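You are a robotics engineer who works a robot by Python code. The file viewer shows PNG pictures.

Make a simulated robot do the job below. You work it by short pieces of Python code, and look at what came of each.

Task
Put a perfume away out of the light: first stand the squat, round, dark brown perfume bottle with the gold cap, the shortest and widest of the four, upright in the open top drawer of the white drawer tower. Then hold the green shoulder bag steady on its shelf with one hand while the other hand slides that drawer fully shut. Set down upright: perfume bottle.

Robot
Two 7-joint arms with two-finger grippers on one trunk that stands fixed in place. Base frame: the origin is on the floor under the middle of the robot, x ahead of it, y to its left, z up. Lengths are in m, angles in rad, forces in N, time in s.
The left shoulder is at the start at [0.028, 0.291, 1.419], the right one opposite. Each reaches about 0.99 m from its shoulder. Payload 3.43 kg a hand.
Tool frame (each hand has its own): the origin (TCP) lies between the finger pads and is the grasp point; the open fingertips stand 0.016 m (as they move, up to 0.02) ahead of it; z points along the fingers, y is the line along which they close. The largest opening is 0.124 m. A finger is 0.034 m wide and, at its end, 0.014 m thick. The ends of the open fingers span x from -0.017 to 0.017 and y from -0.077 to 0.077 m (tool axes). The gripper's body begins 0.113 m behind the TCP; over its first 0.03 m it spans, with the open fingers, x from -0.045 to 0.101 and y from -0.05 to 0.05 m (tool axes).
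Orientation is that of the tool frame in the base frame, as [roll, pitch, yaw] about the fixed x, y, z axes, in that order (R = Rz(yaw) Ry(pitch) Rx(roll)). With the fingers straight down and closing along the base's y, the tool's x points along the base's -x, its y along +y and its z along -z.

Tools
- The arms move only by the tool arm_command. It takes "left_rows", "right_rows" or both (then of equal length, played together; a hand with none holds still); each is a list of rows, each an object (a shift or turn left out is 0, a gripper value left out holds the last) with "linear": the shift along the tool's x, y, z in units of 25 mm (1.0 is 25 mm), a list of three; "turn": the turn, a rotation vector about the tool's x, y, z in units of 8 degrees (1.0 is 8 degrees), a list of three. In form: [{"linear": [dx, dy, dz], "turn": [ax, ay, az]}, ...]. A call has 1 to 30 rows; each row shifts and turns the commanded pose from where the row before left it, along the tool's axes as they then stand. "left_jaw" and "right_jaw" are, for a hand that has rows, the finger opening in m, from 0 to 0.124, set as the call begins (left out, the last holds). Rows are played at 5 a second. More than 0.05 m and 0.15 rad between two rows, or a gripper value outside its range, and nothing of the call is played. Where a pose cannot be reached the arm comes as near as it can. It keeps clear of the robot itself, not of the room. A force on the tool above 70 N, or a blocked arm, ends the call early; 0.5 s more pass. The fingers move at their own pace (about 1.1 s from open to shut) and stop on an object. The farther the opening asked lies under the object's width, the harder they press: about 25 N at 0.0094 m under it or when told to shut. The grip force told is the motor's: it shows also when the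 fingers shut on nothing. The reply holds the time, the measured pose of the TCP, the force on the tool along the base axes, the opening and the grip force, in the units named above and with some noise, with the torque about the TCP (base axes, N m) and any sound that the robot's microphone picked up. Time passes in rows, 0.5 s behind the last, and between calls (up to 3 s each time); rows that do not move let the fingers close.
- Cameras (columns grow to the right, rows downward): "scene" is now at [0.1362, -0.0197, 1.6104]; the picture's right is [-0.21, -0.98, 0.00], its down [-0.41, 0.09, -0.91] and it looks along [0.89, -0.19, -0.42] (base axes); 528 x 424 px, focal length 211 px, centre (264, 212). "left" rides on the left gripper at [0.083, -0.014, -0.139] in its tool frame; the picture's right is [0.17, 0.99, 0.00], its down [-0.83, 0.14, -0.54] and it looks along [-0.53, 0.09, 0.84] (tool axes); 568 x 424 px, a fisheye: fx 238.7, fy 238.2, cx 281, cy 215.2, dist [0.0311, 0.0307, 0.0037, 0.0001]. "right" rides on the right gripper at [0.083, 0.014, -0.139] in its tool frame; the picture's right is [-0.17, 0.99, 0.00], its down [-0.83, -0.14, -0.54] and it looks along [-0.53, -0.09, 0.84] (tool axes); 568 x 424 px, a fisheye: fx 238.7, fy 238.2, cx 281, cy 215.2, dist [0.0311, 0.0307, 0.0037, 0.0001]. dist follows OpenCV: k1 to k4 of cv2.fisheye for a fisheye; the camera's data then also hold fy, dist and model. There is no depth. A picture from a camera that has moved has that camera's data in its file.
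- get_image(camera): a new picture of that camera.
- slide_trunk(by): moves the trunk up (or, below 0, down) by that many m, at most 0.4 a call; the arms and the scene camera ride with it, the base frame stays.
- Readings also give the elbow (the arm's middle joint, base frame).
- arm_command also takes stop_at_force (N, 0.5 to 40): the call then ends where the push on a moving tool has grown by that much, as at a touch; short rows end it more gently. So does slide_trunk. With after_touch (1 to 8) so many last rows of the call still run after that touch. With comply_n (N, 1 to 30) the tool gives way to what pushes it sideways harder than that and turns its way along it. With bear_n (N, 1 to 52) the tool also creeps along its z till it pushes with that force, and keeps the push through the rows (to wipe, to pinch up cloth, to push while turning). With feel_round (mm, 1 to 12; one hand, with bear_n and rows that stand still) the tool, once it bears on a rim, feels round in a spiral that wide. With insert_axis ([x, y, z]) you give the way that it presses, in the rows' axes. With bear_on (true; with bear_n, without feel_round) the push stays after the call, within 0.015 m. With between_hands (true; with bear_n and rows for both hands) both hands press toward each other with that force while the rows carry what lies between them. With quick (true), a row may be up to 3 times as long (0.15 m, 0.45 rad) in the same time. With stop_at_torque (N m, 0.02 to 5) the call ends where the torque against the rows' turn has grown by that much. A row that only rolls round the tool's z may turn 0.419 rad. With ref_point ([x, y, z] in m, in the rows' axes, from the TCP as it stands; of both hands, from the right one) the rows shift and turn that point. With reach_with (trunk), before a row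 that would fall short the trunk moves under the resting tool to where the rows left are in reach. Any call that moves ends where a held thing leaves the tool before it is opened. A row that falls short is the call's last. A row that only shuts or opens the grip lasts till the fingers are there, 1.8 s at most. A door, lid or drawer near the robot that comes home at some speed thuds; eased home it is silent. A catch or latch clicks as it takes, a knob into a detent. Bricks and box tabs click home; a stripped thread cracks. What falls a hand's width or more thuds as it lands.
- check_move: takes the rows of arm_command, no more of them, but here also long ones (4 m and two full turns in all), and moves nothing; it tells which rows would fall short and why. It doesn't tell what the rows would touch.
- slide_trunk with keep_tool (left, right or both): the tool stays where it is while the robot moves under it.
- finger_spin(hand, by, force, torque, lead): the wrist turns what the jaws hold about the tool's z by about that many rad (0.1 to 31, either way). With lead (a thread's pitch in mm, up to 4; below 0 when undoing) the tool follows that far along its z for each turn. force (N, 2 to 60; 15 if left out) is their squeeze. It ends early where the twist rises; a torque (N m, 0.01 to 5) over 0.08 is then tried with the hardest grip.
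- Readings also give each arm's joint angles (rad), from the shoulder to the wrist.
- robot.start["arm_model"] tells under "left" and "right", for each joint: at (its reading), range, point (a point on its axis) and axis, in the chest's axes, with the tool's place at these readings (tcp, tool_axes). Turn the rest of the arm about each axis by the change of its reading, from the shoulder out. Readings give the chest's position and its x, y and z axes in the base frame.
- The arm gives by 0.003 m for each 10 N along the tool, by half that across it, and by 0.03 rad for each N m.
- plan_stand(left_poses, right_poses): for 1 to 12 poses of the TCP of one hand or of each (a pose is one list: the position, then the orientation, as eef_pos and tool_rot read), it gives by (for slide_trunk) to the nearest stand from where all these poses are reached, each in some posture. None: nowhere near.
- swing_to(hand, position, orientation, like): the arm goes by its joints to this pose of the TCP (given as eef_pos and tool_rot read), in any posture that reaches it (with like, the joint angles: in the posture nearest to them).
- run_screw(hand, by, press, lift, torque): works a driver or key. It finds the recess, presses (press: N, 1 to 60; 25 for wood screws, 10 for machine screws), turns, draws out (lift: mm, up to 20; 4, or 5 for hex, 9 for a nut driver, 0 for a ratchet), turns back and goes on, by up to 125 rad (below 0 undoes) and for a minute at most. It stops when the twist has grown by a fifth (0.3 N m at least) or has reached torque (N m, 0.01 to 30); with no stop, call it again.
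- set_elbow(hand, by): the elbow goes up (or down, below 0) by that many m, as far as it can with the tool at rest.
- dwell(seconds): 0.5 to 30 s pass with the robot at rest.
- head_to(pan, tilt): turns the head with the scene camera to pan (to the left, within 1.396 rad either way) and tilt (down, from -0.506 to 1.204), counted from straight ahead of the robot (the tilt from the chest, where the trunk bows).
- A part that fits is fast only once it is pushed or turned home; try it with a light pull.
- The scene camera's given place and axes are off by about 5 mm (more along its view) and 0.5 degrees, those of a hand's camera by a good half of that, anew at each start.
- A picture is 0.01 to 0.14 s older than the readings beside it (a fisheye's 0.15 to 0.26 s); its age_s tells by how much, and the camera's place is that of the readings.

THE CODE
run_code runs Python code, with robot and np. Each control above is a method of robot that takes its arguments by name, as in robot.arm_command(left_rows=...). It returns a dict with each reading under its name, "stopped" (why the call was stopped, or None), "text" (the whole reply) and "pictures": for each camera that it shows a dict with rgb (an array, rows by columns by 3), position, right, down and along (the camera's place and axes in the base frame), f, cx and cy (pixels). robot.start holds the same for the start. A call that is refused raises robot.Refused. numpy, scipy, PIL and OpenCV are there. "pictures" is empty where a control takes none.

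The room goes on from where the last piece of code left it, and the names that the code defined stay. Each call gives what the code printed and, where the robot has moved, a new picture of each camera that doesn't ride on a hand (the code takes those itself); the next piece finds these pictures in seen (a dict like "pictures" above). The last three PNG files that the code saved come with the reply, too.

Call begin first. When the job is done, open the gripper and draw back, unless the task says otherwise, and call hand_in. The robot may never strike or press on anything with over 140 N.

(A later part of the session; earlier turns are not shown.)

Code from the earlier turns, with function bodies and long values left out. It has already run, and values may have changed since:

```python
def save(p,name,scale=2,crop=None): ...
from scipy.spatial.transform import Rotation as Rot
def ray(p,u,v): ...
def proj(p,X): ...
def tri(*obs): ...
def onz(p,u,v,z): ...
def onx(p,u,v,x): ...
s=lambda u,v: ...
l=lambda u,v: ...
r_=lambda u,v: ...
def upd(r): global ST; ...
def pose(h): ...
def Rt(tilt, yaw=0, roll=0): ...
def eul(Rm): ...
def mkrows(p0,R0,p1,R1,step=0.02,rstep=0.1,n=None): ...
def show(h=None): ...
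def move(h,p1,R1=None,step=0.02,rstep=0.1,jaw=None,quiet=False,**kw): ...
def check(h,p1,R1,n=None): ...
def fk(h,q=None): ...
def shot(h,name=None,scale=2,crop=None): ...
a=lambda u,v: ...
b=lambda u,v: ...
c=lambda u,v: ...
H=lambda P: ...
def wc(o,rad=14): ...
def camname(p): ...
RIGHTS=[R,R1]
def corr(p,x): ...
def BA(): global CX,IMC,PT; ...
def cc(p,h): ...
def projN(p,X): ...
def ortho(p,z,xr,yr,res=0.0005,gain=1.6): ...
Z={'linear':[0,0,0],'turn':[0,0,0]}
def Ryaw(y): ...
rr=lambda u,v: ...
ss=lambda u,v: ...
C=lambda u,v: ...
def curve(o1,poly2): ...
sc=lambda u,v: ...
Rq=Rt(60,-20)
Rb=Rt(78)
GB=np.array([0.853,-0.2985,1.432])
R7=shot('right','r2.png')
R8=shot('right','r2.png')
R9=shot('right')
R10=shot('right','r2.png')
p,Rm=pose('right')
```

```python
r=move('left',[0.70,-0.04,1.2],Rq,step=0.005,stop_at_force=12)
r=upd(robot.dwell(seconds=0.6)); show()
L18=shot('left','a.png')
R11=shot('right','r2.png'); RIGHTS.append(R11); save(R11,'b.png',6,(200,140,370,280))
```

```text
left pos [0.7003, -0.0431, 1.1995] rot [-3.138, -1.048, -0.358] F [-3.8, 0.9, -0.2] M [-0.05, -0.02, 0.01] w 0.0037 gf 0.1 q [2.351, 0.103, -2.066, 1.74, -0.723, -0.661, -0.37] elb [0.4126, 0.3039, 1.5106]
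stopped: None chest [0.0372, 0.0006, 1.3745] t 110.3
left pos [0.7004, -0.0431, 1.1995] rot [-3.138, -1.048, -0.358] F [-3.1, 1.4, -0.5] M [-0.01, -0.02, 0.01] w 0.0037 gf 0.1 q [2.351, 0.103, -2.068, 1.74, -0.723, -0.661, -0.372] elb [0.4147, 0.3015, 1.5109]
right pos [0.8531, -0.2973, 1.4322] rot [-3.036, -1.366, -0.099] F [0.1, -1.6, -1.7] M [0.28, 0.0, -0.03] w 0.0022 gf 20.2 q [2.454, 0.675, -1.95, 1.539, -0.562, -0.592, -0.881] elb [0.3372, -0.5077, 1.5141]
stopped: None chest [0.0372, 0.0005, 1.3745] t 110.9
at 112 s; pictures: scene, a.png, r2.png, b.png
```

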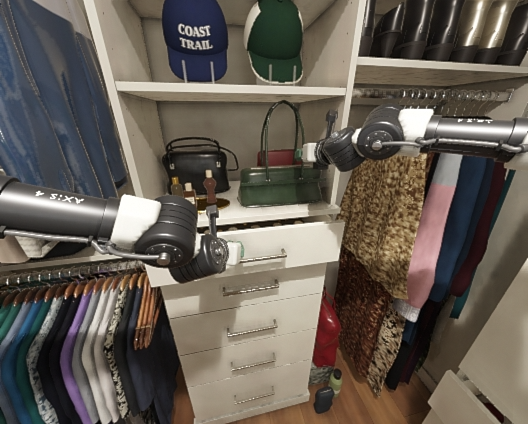

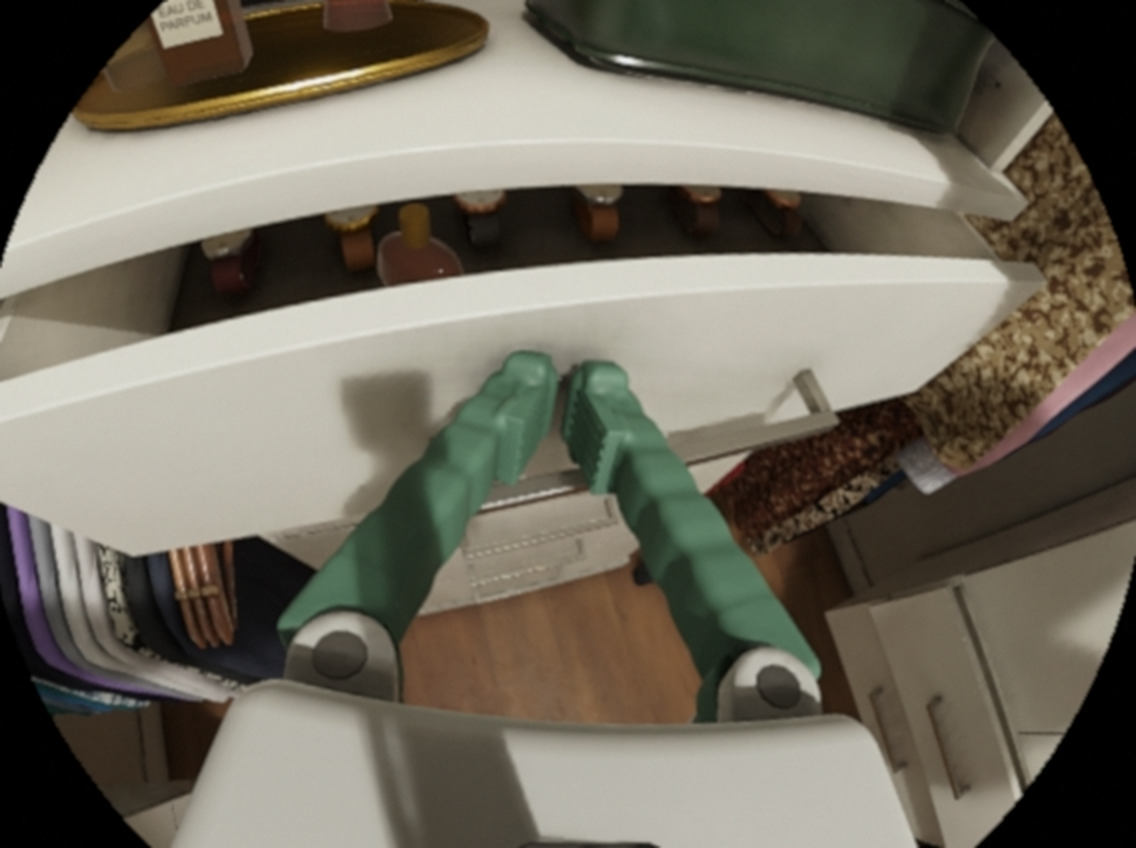

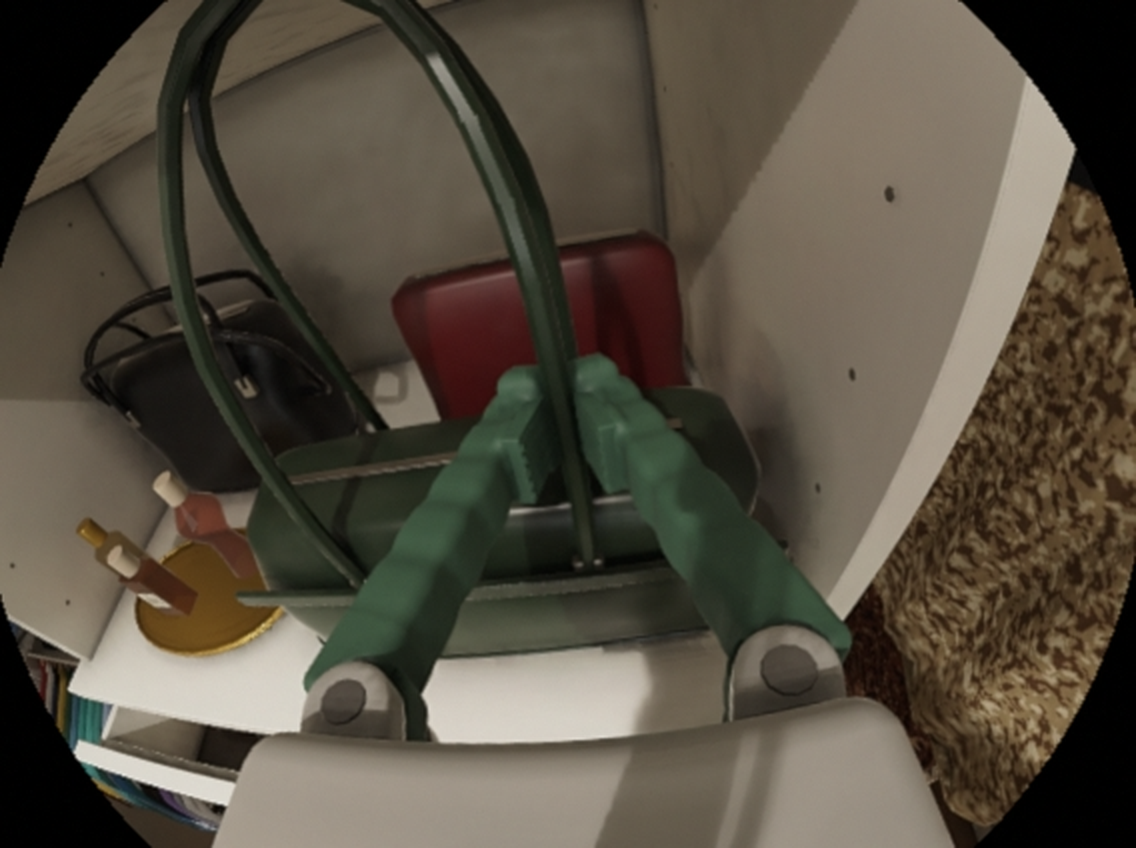

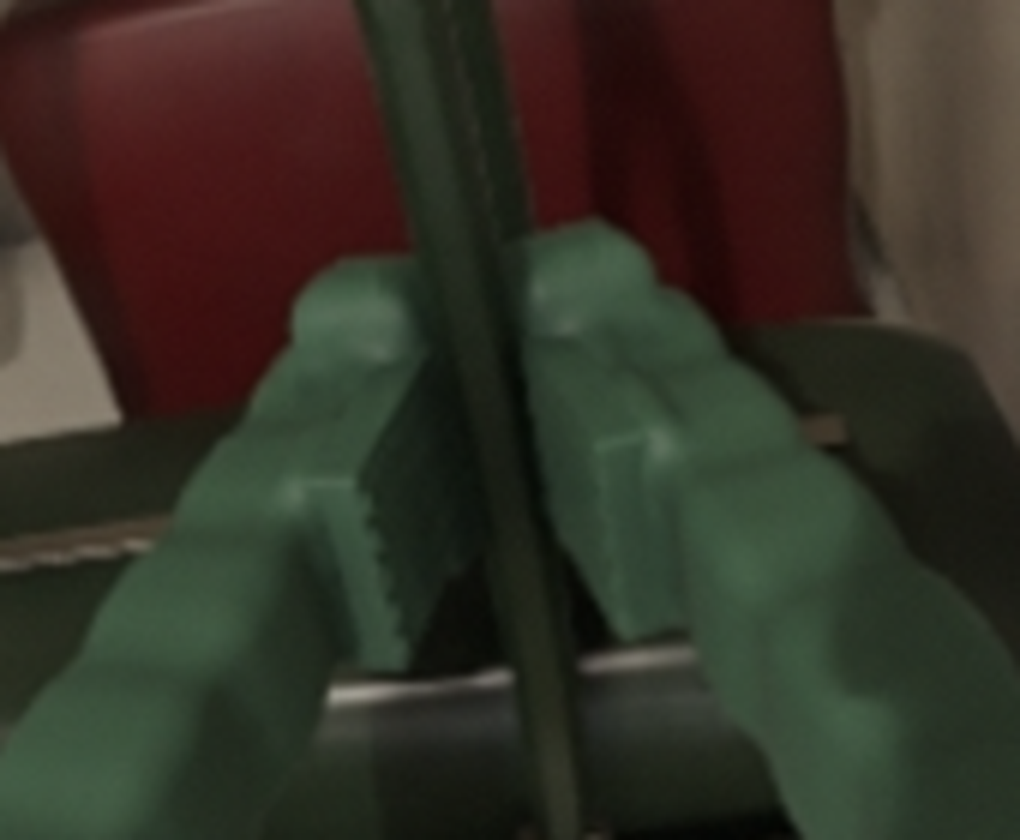

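```python
r=move('left',[0.745,-0.042,1.199],Rq,step=0.003,stop_at_force=10)
L19=shot('left','b.png')
if not r['stopped']:
    r=move('left',[0.80,-0.042,1.199],Rq,step=0.002,stop_at_force=10)
print(r['text'])
r=upd(robot.dwell(seconds=1.0)); show()
L20=shot('left','a.png')
S7=robot.get_image(camera='scene')['pictures']['scene']; save(S7,'s.png',4,(120,140,370,400))
```

```text
left pos [0.7443, -0.0414, 1.2018] rot [-3.138, -1.048, -0.354] F [-3.0, -1.3, 0.6] M [-0.03, -0.01, -0.04] w 0.0032 gf 0.0 q [2.328, 0.094, -2.096, 1.597, -0.63, -0.578, -0.48] elb [0.4183, 0.3018, 1.4983]
stopped: None chest [0.0369, -0.0005, 1.373] t 115.3
left pos [0.7683, -0.0413, 1.1985] rot [3.129, -1.052, -0.338] F [-3.0, 1.2, 0.1] M [0.0, 0.0, 0.02] w 0.0035 gf 0.0 q [2.299, 0.087, -2.105, 1.506, -0.579, -0.536, -0.541] elb [0.4227, 0.2987, 1.4897]
stopped: stopped in row 15 (left hand): the force on the tool changed by as much as was asked; the commanded pose now lies on the row's line, as far along as the tool got chest [0.0368, -0.0003, 1.373] t 119.4
clock: 119.4
left_eef_pos: [0.7683, -0.0413, 1.1985]
left_tool_rot: [3.129, -1.052, -0.338]
left_ft_force: [-3.0, 1.2, 0.1]
left_moment: [0.0, 0.0, 0.02]
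left_grip_width: 0.0035
left_gripper_force: 0.0
left_joint angles: [2.299, 0.087, -2.105, 1.506, -0.579, -0.536, -0.541]
left_elbow: [0.4227, 0.2987, 1.4897]
right_eef_pos: [0.8534, -0.2973, 1.4322]
right_tool_rot: [-3.013, -1.365, -0.127]
right_ft_force: [0.2, -0.8, -0.4]
right_moment: [0.26, -0.01, 0.01]
right_grip_width: 0.0022
right_gripper_force: 20.7
right_joint angles: [2.454, 0.675, -1.948, 1.538, -0.562, -0.592, -0.878]
right_elbow: [0.3403, -0.5075, 1.5163]
left joints allow a turn about the tool's z of: [0.698, -6.283]
trunk travel left (down, up): [-0.515, 0.076]
chest position: [0.0368, -0.0003, 1.373]
chest axes: [[0.9353, 0.0, -0.3539], [0.0, 1.0, 0.0001], [0.3539, -0.0001, 0.9353]]
head pan, tilt: [-0.208, 0.431]
stopped in row 15 (left hand): the force on the tool changed by as much as was asked; the commanded pose now lies on the row's line, as far along as the tool got
left pos [0.7683, -0.0413, 1.1985] rot [3.13, -1.052, -0.339] F [-3.7, 0.4, 1.0] M [0.01, -0.02, 0.01] w 0.0035 gf 0.0 q [2.299, 0.087, -2.105, 1.506, -0.579, -0.536, -0.543] elb [0.4227, 0.2987, 1.4897]
right pos [0.8534, -0.2973, 1.4322] rot [-3.013, -1.364, -0.124] F [0.7, -1.0, -0.1] M [0.24, 0.03, -0.05] w 0.0022 gf 20.5 q [2.454, 0.675, -1.948, 1.538, -0.562, -0.592, -0.878] elb [0.3403, -0.5075, 1.5163]
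stopped: None chest [0.0368, -0.0004, 1.373] t 120.4
at 121 s; pictures: scene, b.png, a.png, s.png
```

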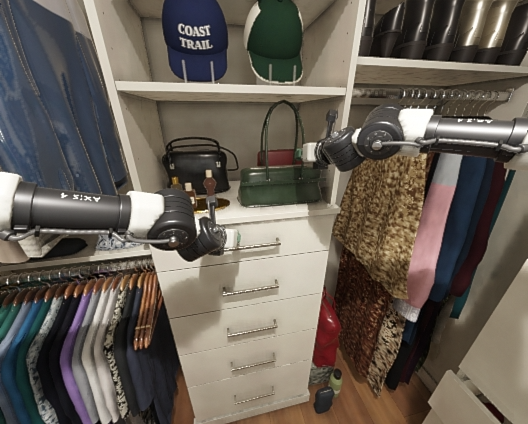

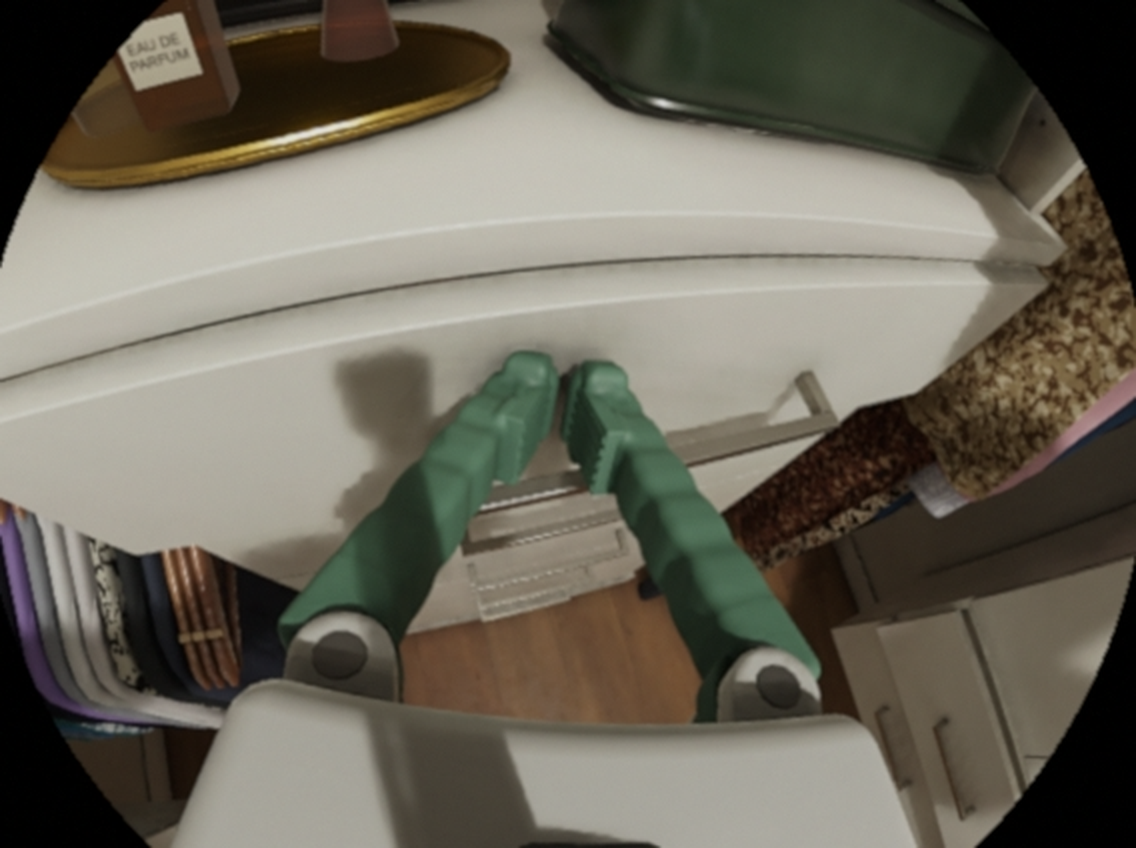

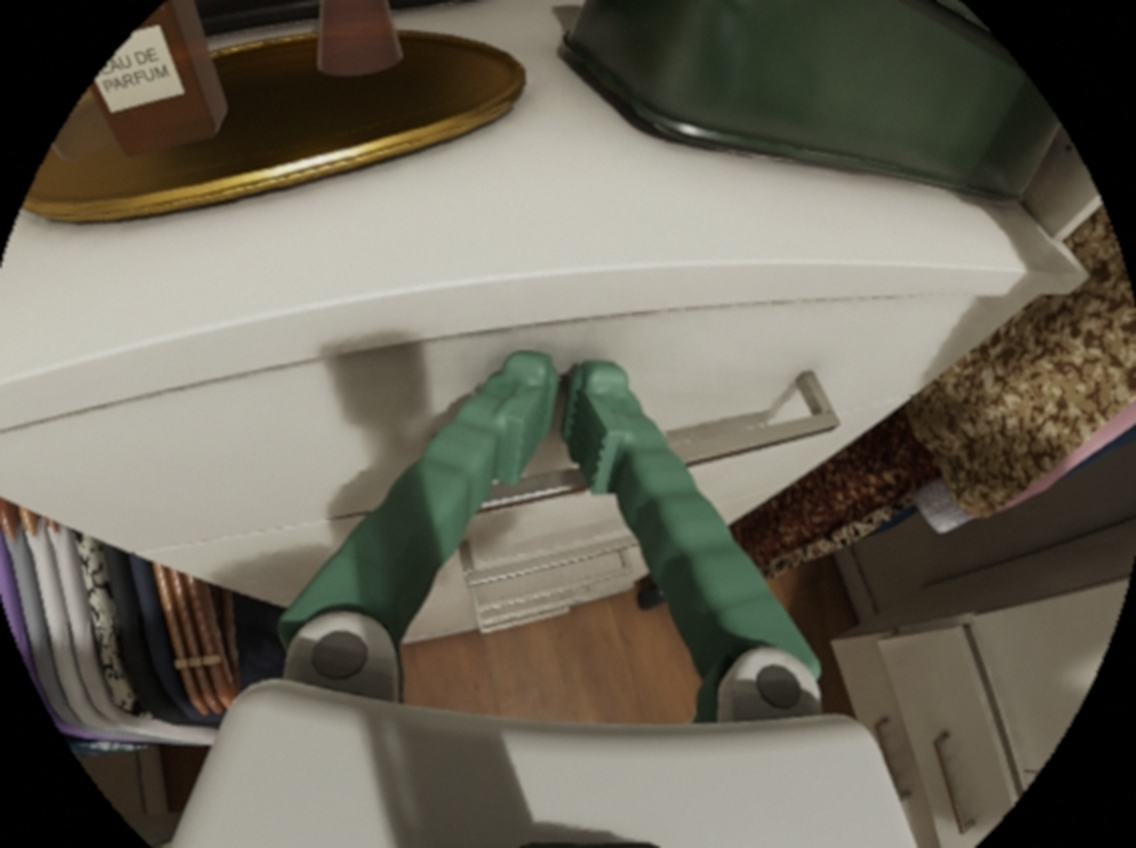

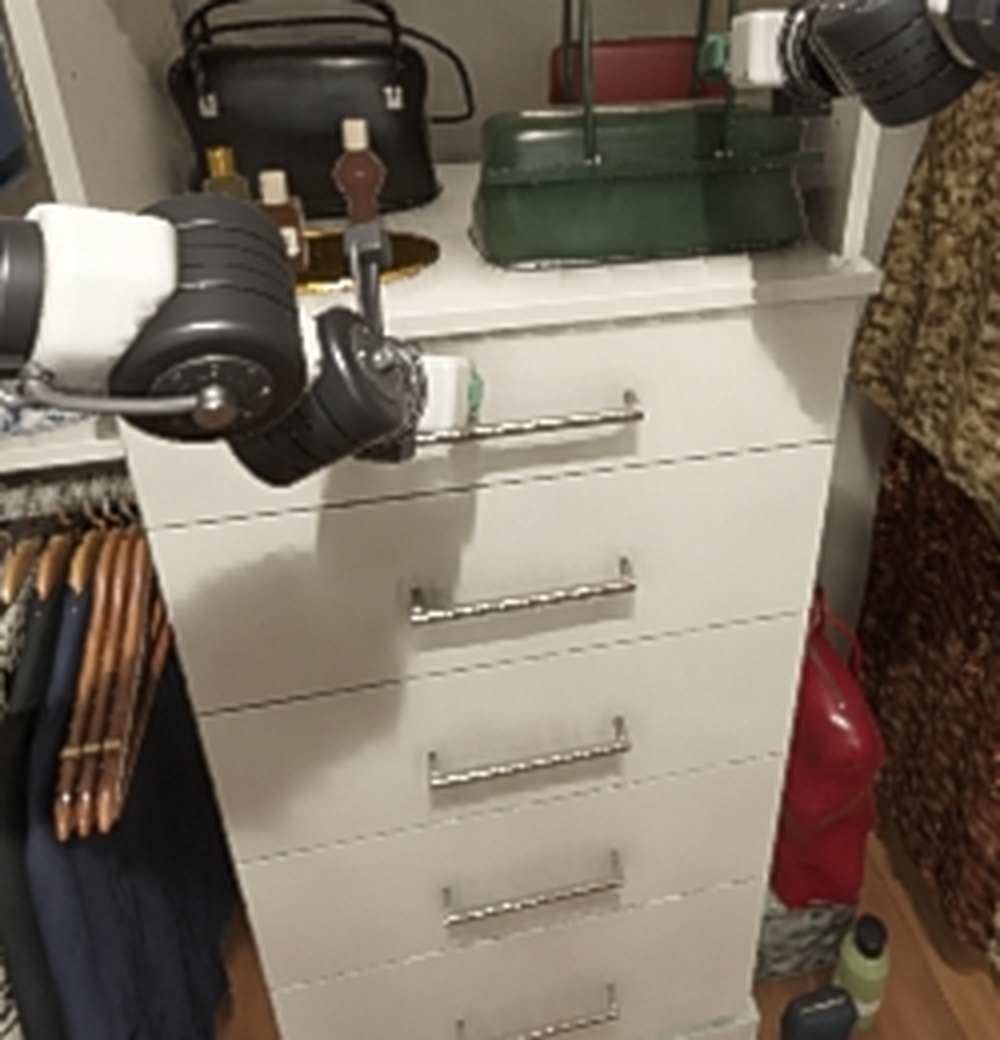

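```python
p,Rm=pose('left')
r=move('left',p+[0.008,0,0],Rm,step=0.001,stop_at_force=10)
r=upd(robot.dwell(seconds=1.0)); show()
p,Rm=pose('left')
r=move('left',p+[-0.02,0,0],Rm,step=0.004)
r=move('left',[0.66,-0.02,1.21],Rm,step=0.012)
L21=shot('left','a.png')
S8=robot.get_image(camera='scene')['pictures']['scene']; save(S8,'s.png',10,(290,190,360,280))
```

```text
left pos [0.7684, -0.0413, 1.1984] rot [3.13, -1.052, -0.339] F [-4.6, 1.6, 1.0] M [-0.03, -0.05, 0.08] w 0.0035 gf 0.2 q [2.297, 0.087, -2.103, 1.504, -0.579, -0.536, -0.545] elb [0.4209, 0.2979, 1.4891]
stopped: stopped in row 7 (left hand): the force on the tool changed by as much as was asked; the commanded pose now lies on the row's line, as far along as the tool got chest [0.0364, -0.0001, 1.373] t 122.9
left pos [0.7684, -0.0413, 1.1984] rot [3.13, -1.052, -0.339] F [-5.3, 0.2, 0.9] M [0.0, -0.03, 0.05] w 0.0035 gf 0.0 q [2.297, 0.087, -2.103, 1.504, -0.579, -0.536, -0.545] elb [0.4209, 0.2979, 1.4891]
right pos [0.8531, -0.297, 1.4322] rot [-2.994, -1.367, -0.144] F [0.3, -1.2, 1.3] M [0.13, 0.01, 0.01] w 0.0022 gf 20.3 q [2.45, 0.675, -1.946, 1.538, -0.559, -0.593, -0.876] elb [0.3403, -0.5075, 1.5163]
stopped: None chest [0.0364, -0.0001, 1.373] t 123.9
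left pos [0.7497, -0.0398, 1.1973] rot [3.127, -1.052, -0.337] F [-0.7, -0.1, 0.4] M [0.03, 0.03, -0.03] w 0.004 gf 0.1 q [2.309, 0.103, -2.087, 1.578, -0.616, -0.579, -0.506] elb [0.4229, 0.3042, 1.4947]
stopped: None chest [0.0368, -0.0001, 1.373] t 125.5
left pos [0.6605, -0.0208, 1.2128] rot [3.125, -1.052, -0.336] F [-0.2, -0.9, 0.0] M [0.0, 0.02, -0.02] w 0.004 gf 0.1 q [2.396, 0.154, -2.042, 1.911, -0.822, -0.721, -0.243] elb [0.4032, 0.3203, 1.5271]
stopped: None chest [0.0357, -0.0001, 1.3752] t 127.7
at 128 s; pictures: scene, a.png, s.png
```

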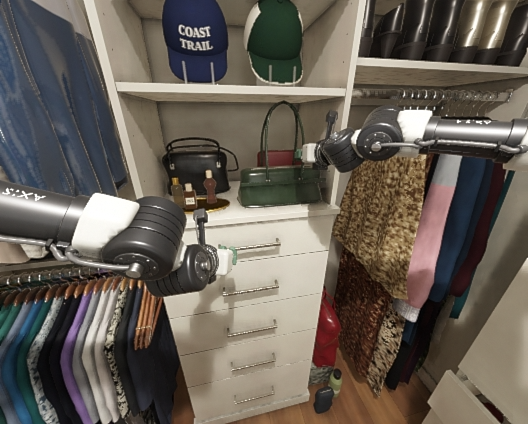

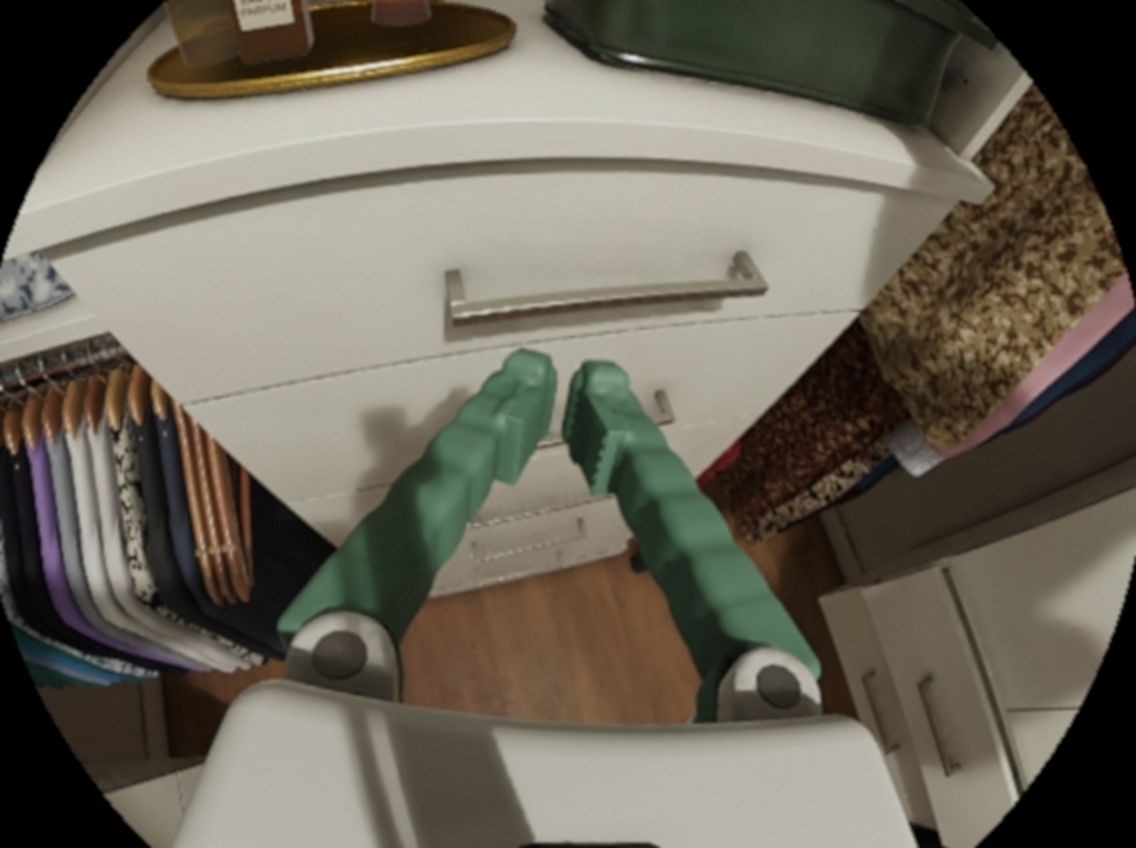

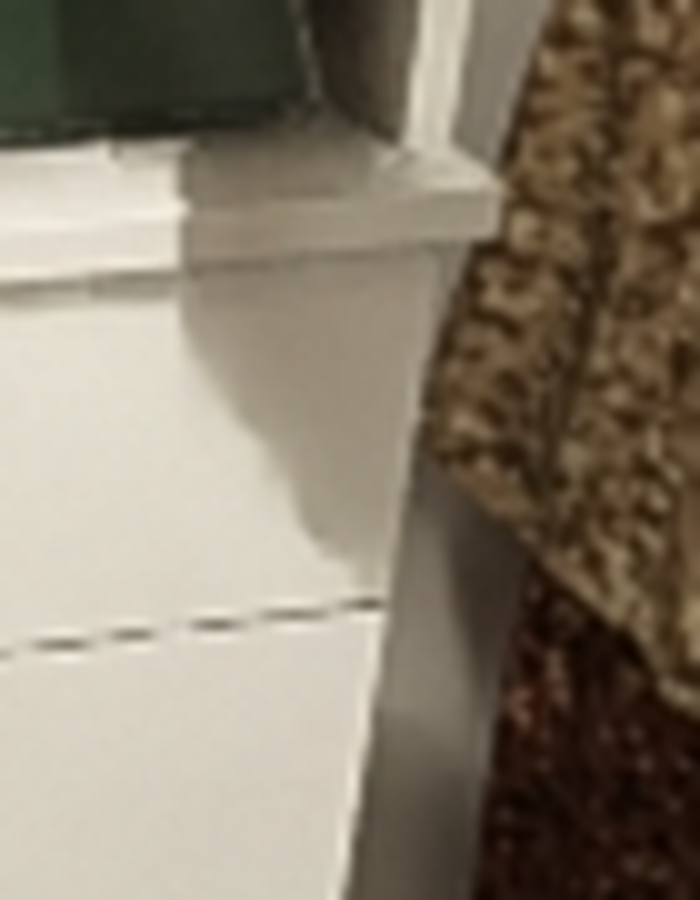

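```python
r=upd(robot.arm_command(right_rows=[Z]*5,right_jaw=0.05)); show('right')
p,Rm=pose('right')
r=move('right',p-0.05*Rm[:,2],Rm,step=0.005,stop_at_force=4)
r=move('right',[0.64,-0.30,1.44],Rt(70),step=0.015)
r=upd(robot.arm_command(right_rows=[Z]*4,right_jaw=0.124))
r=move('left',[0.60,0.16,1.30],Rt(65,-20),step=0.015,jaw=0.124)
r=upd(robot.dwell(seconds=2.0)); show()
R12=shot('right','r2.png'); L22=shot('left','a.png')
S9=robot.get_image(camera='scene')['pictures']['scene']; save(S9,'s.png',4,(110,80,380,330))
for k in('sqcap','pinkcap','tallcap','rivL','rivR'): print(k,(proj(cc(R12,'right'),PT[k])+.5)*2)
```

```text
right pos [0.8538, -0.298, 1.4314] rot [-2.998, -1.365, -0.142] F [0.1, 1.1, 0.2] M [0.0, 0.0, -0.02] w 0.0496 gf 0.1 q [2.447, 0.674, -1.955, 1.538, -0.555, -0.593, -0.873] elb [0.3395, -0.5091, 1.5161]
stopped: None chest [0.0359, 0.0, 1.3752] t 130.0
right pos [0.8047, -0.2988, 1.4407] rot [-2.998, -1.365, -0.143] F [0.2, 0.5, 0.6] M [-0.04, 0.0, 0.03] w 0.0496 gf 0.0 q [2.499, 0.754, -1.915, 1.719, -0.674, -0.661, -0.798] elb [0.3148, -0.5311, 1.5226]
stopped: None chest [0.0355, -0.0001, 1.3752] t 132.4
right pos [0.6383, -0.2999, 1.4392] rot [3.13, -1.222, 0.013] F [-1.1, -0.2, -0.5] M [0.02, 0.03, -0.01] w 0.0496 gf 0.0 q [2.707, 0.878, -1.789, 2.19, -1.257, -0.55, -0.321] elb [0.2487, -0.5641, 1.5532]
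stopped: None chest [0.0357, 0.0001, 1.3756] t 135.1
left pos [0.5995, 0.1598, 1.3012] rot [-3.137, -1.128, -0.354] F [0.2, 0.5, -0.4] M [0.02, -0.03, 0.0] w 0.1242 gf 0.2 q [2.616, 0.73, -2.046, 2.351, -0.803, -0.698, -0.44] elb [0.3012, 0.5257, 1.5501]
stopped: None chest [0.036, -0.0001, 1.3752] t 140.2
left pos [0.5995, 0.1598, 1.301] rot [-3.137, -1.128, -0.352] F [-0.4, 0.5, 0.0] M [-0.01, 0.0, 0.01] w 0.1242 gf 0.1 q [2.616, 0.728, -2.047, 2.351, -0.805, -0.7, -0.438] elb [0.3027, 0.525, 1.5504]
right pos [0.6386, -0.3001, 1.4395] rot [3.126, -1.221, 0.017] F [0.0, -0.5, -0.7] M [0.05, -0.04, 0.01] w 0.1237 gf 0.1 q [2.707, 0.876, -1.785, 2.187, -1.26, -0.546, -0.321] elb [0.2525, -0.5706, 1.5526]
stopped: None chest [0.0358, 0.0, 1.3752] t 142.2
sqcap [205.5186 352.9613]
pinkcap [251.6814 291.0727]
tallcap [178.1027 337.9871]
rivL [415.2639 311.765 ]
rivR [557.2196 284.9812]
at 143 s; pictures: scene, r2.png, a.png, s.png
```

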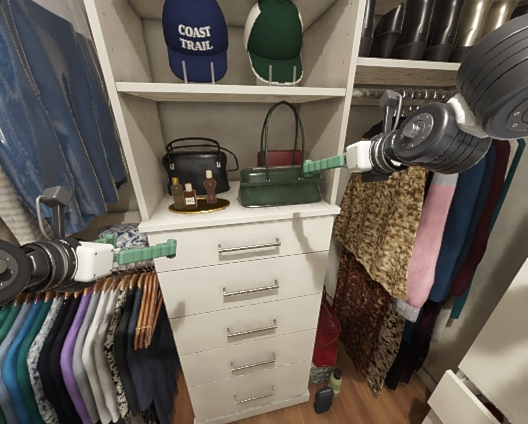

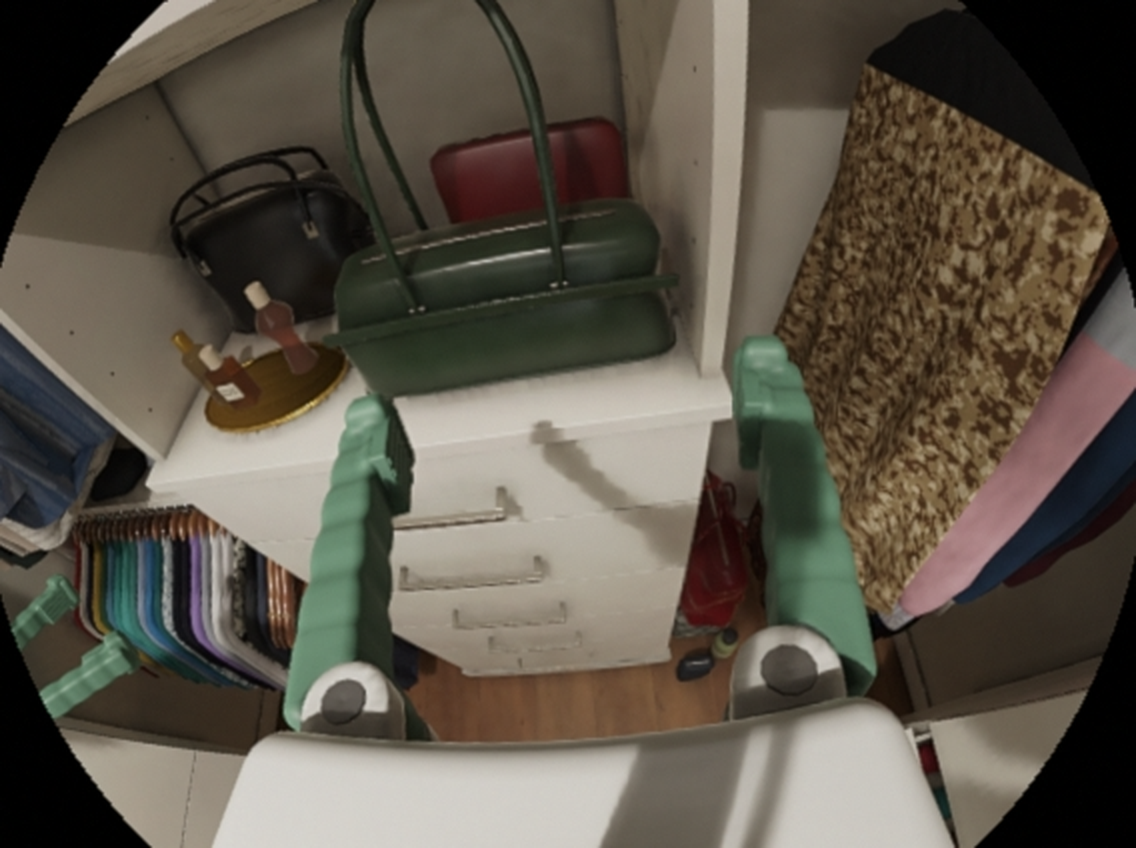

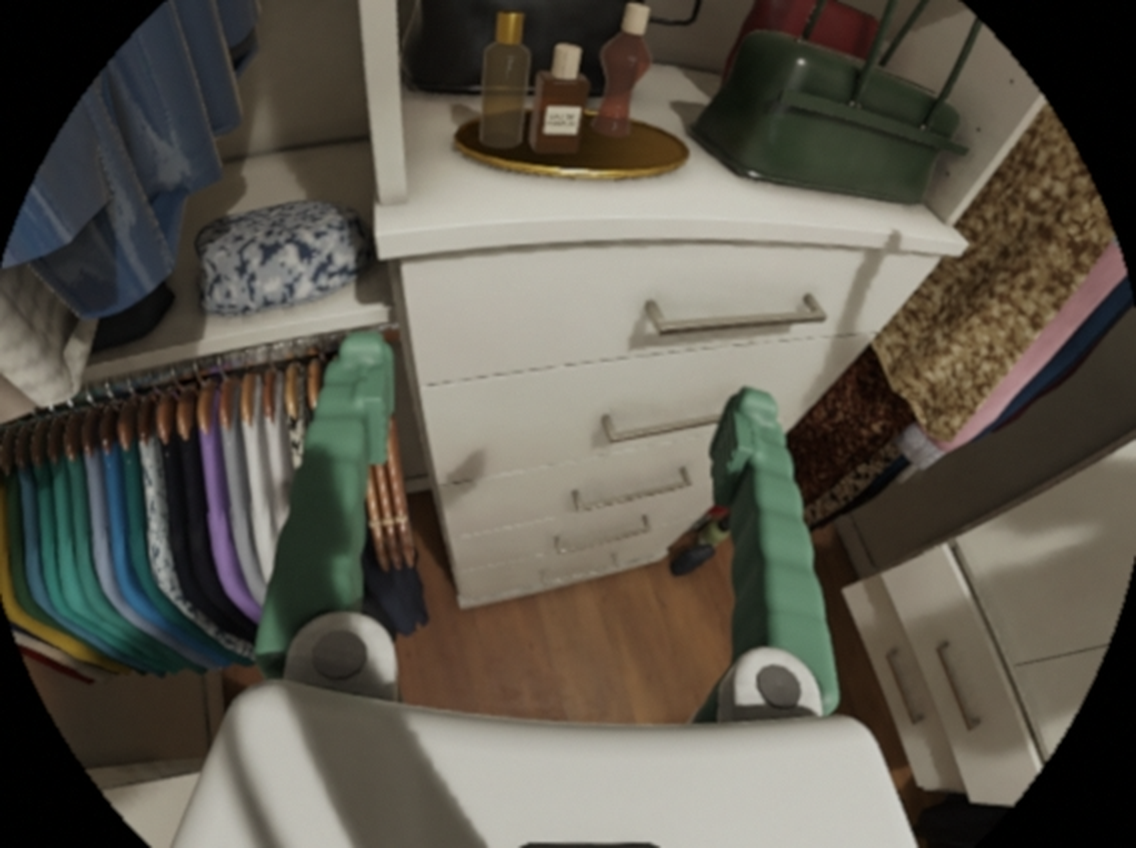

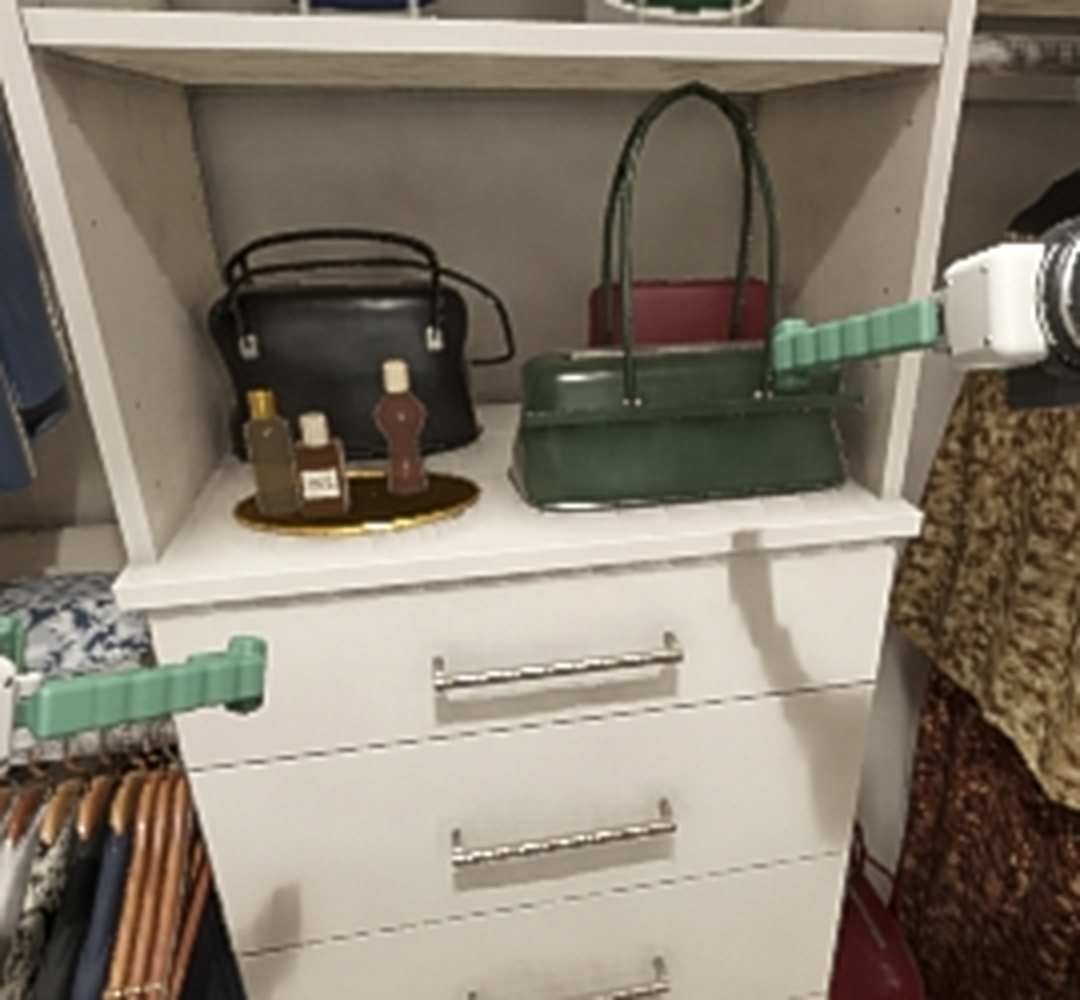

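Request:
hand_in()

```text
Handed in.
```

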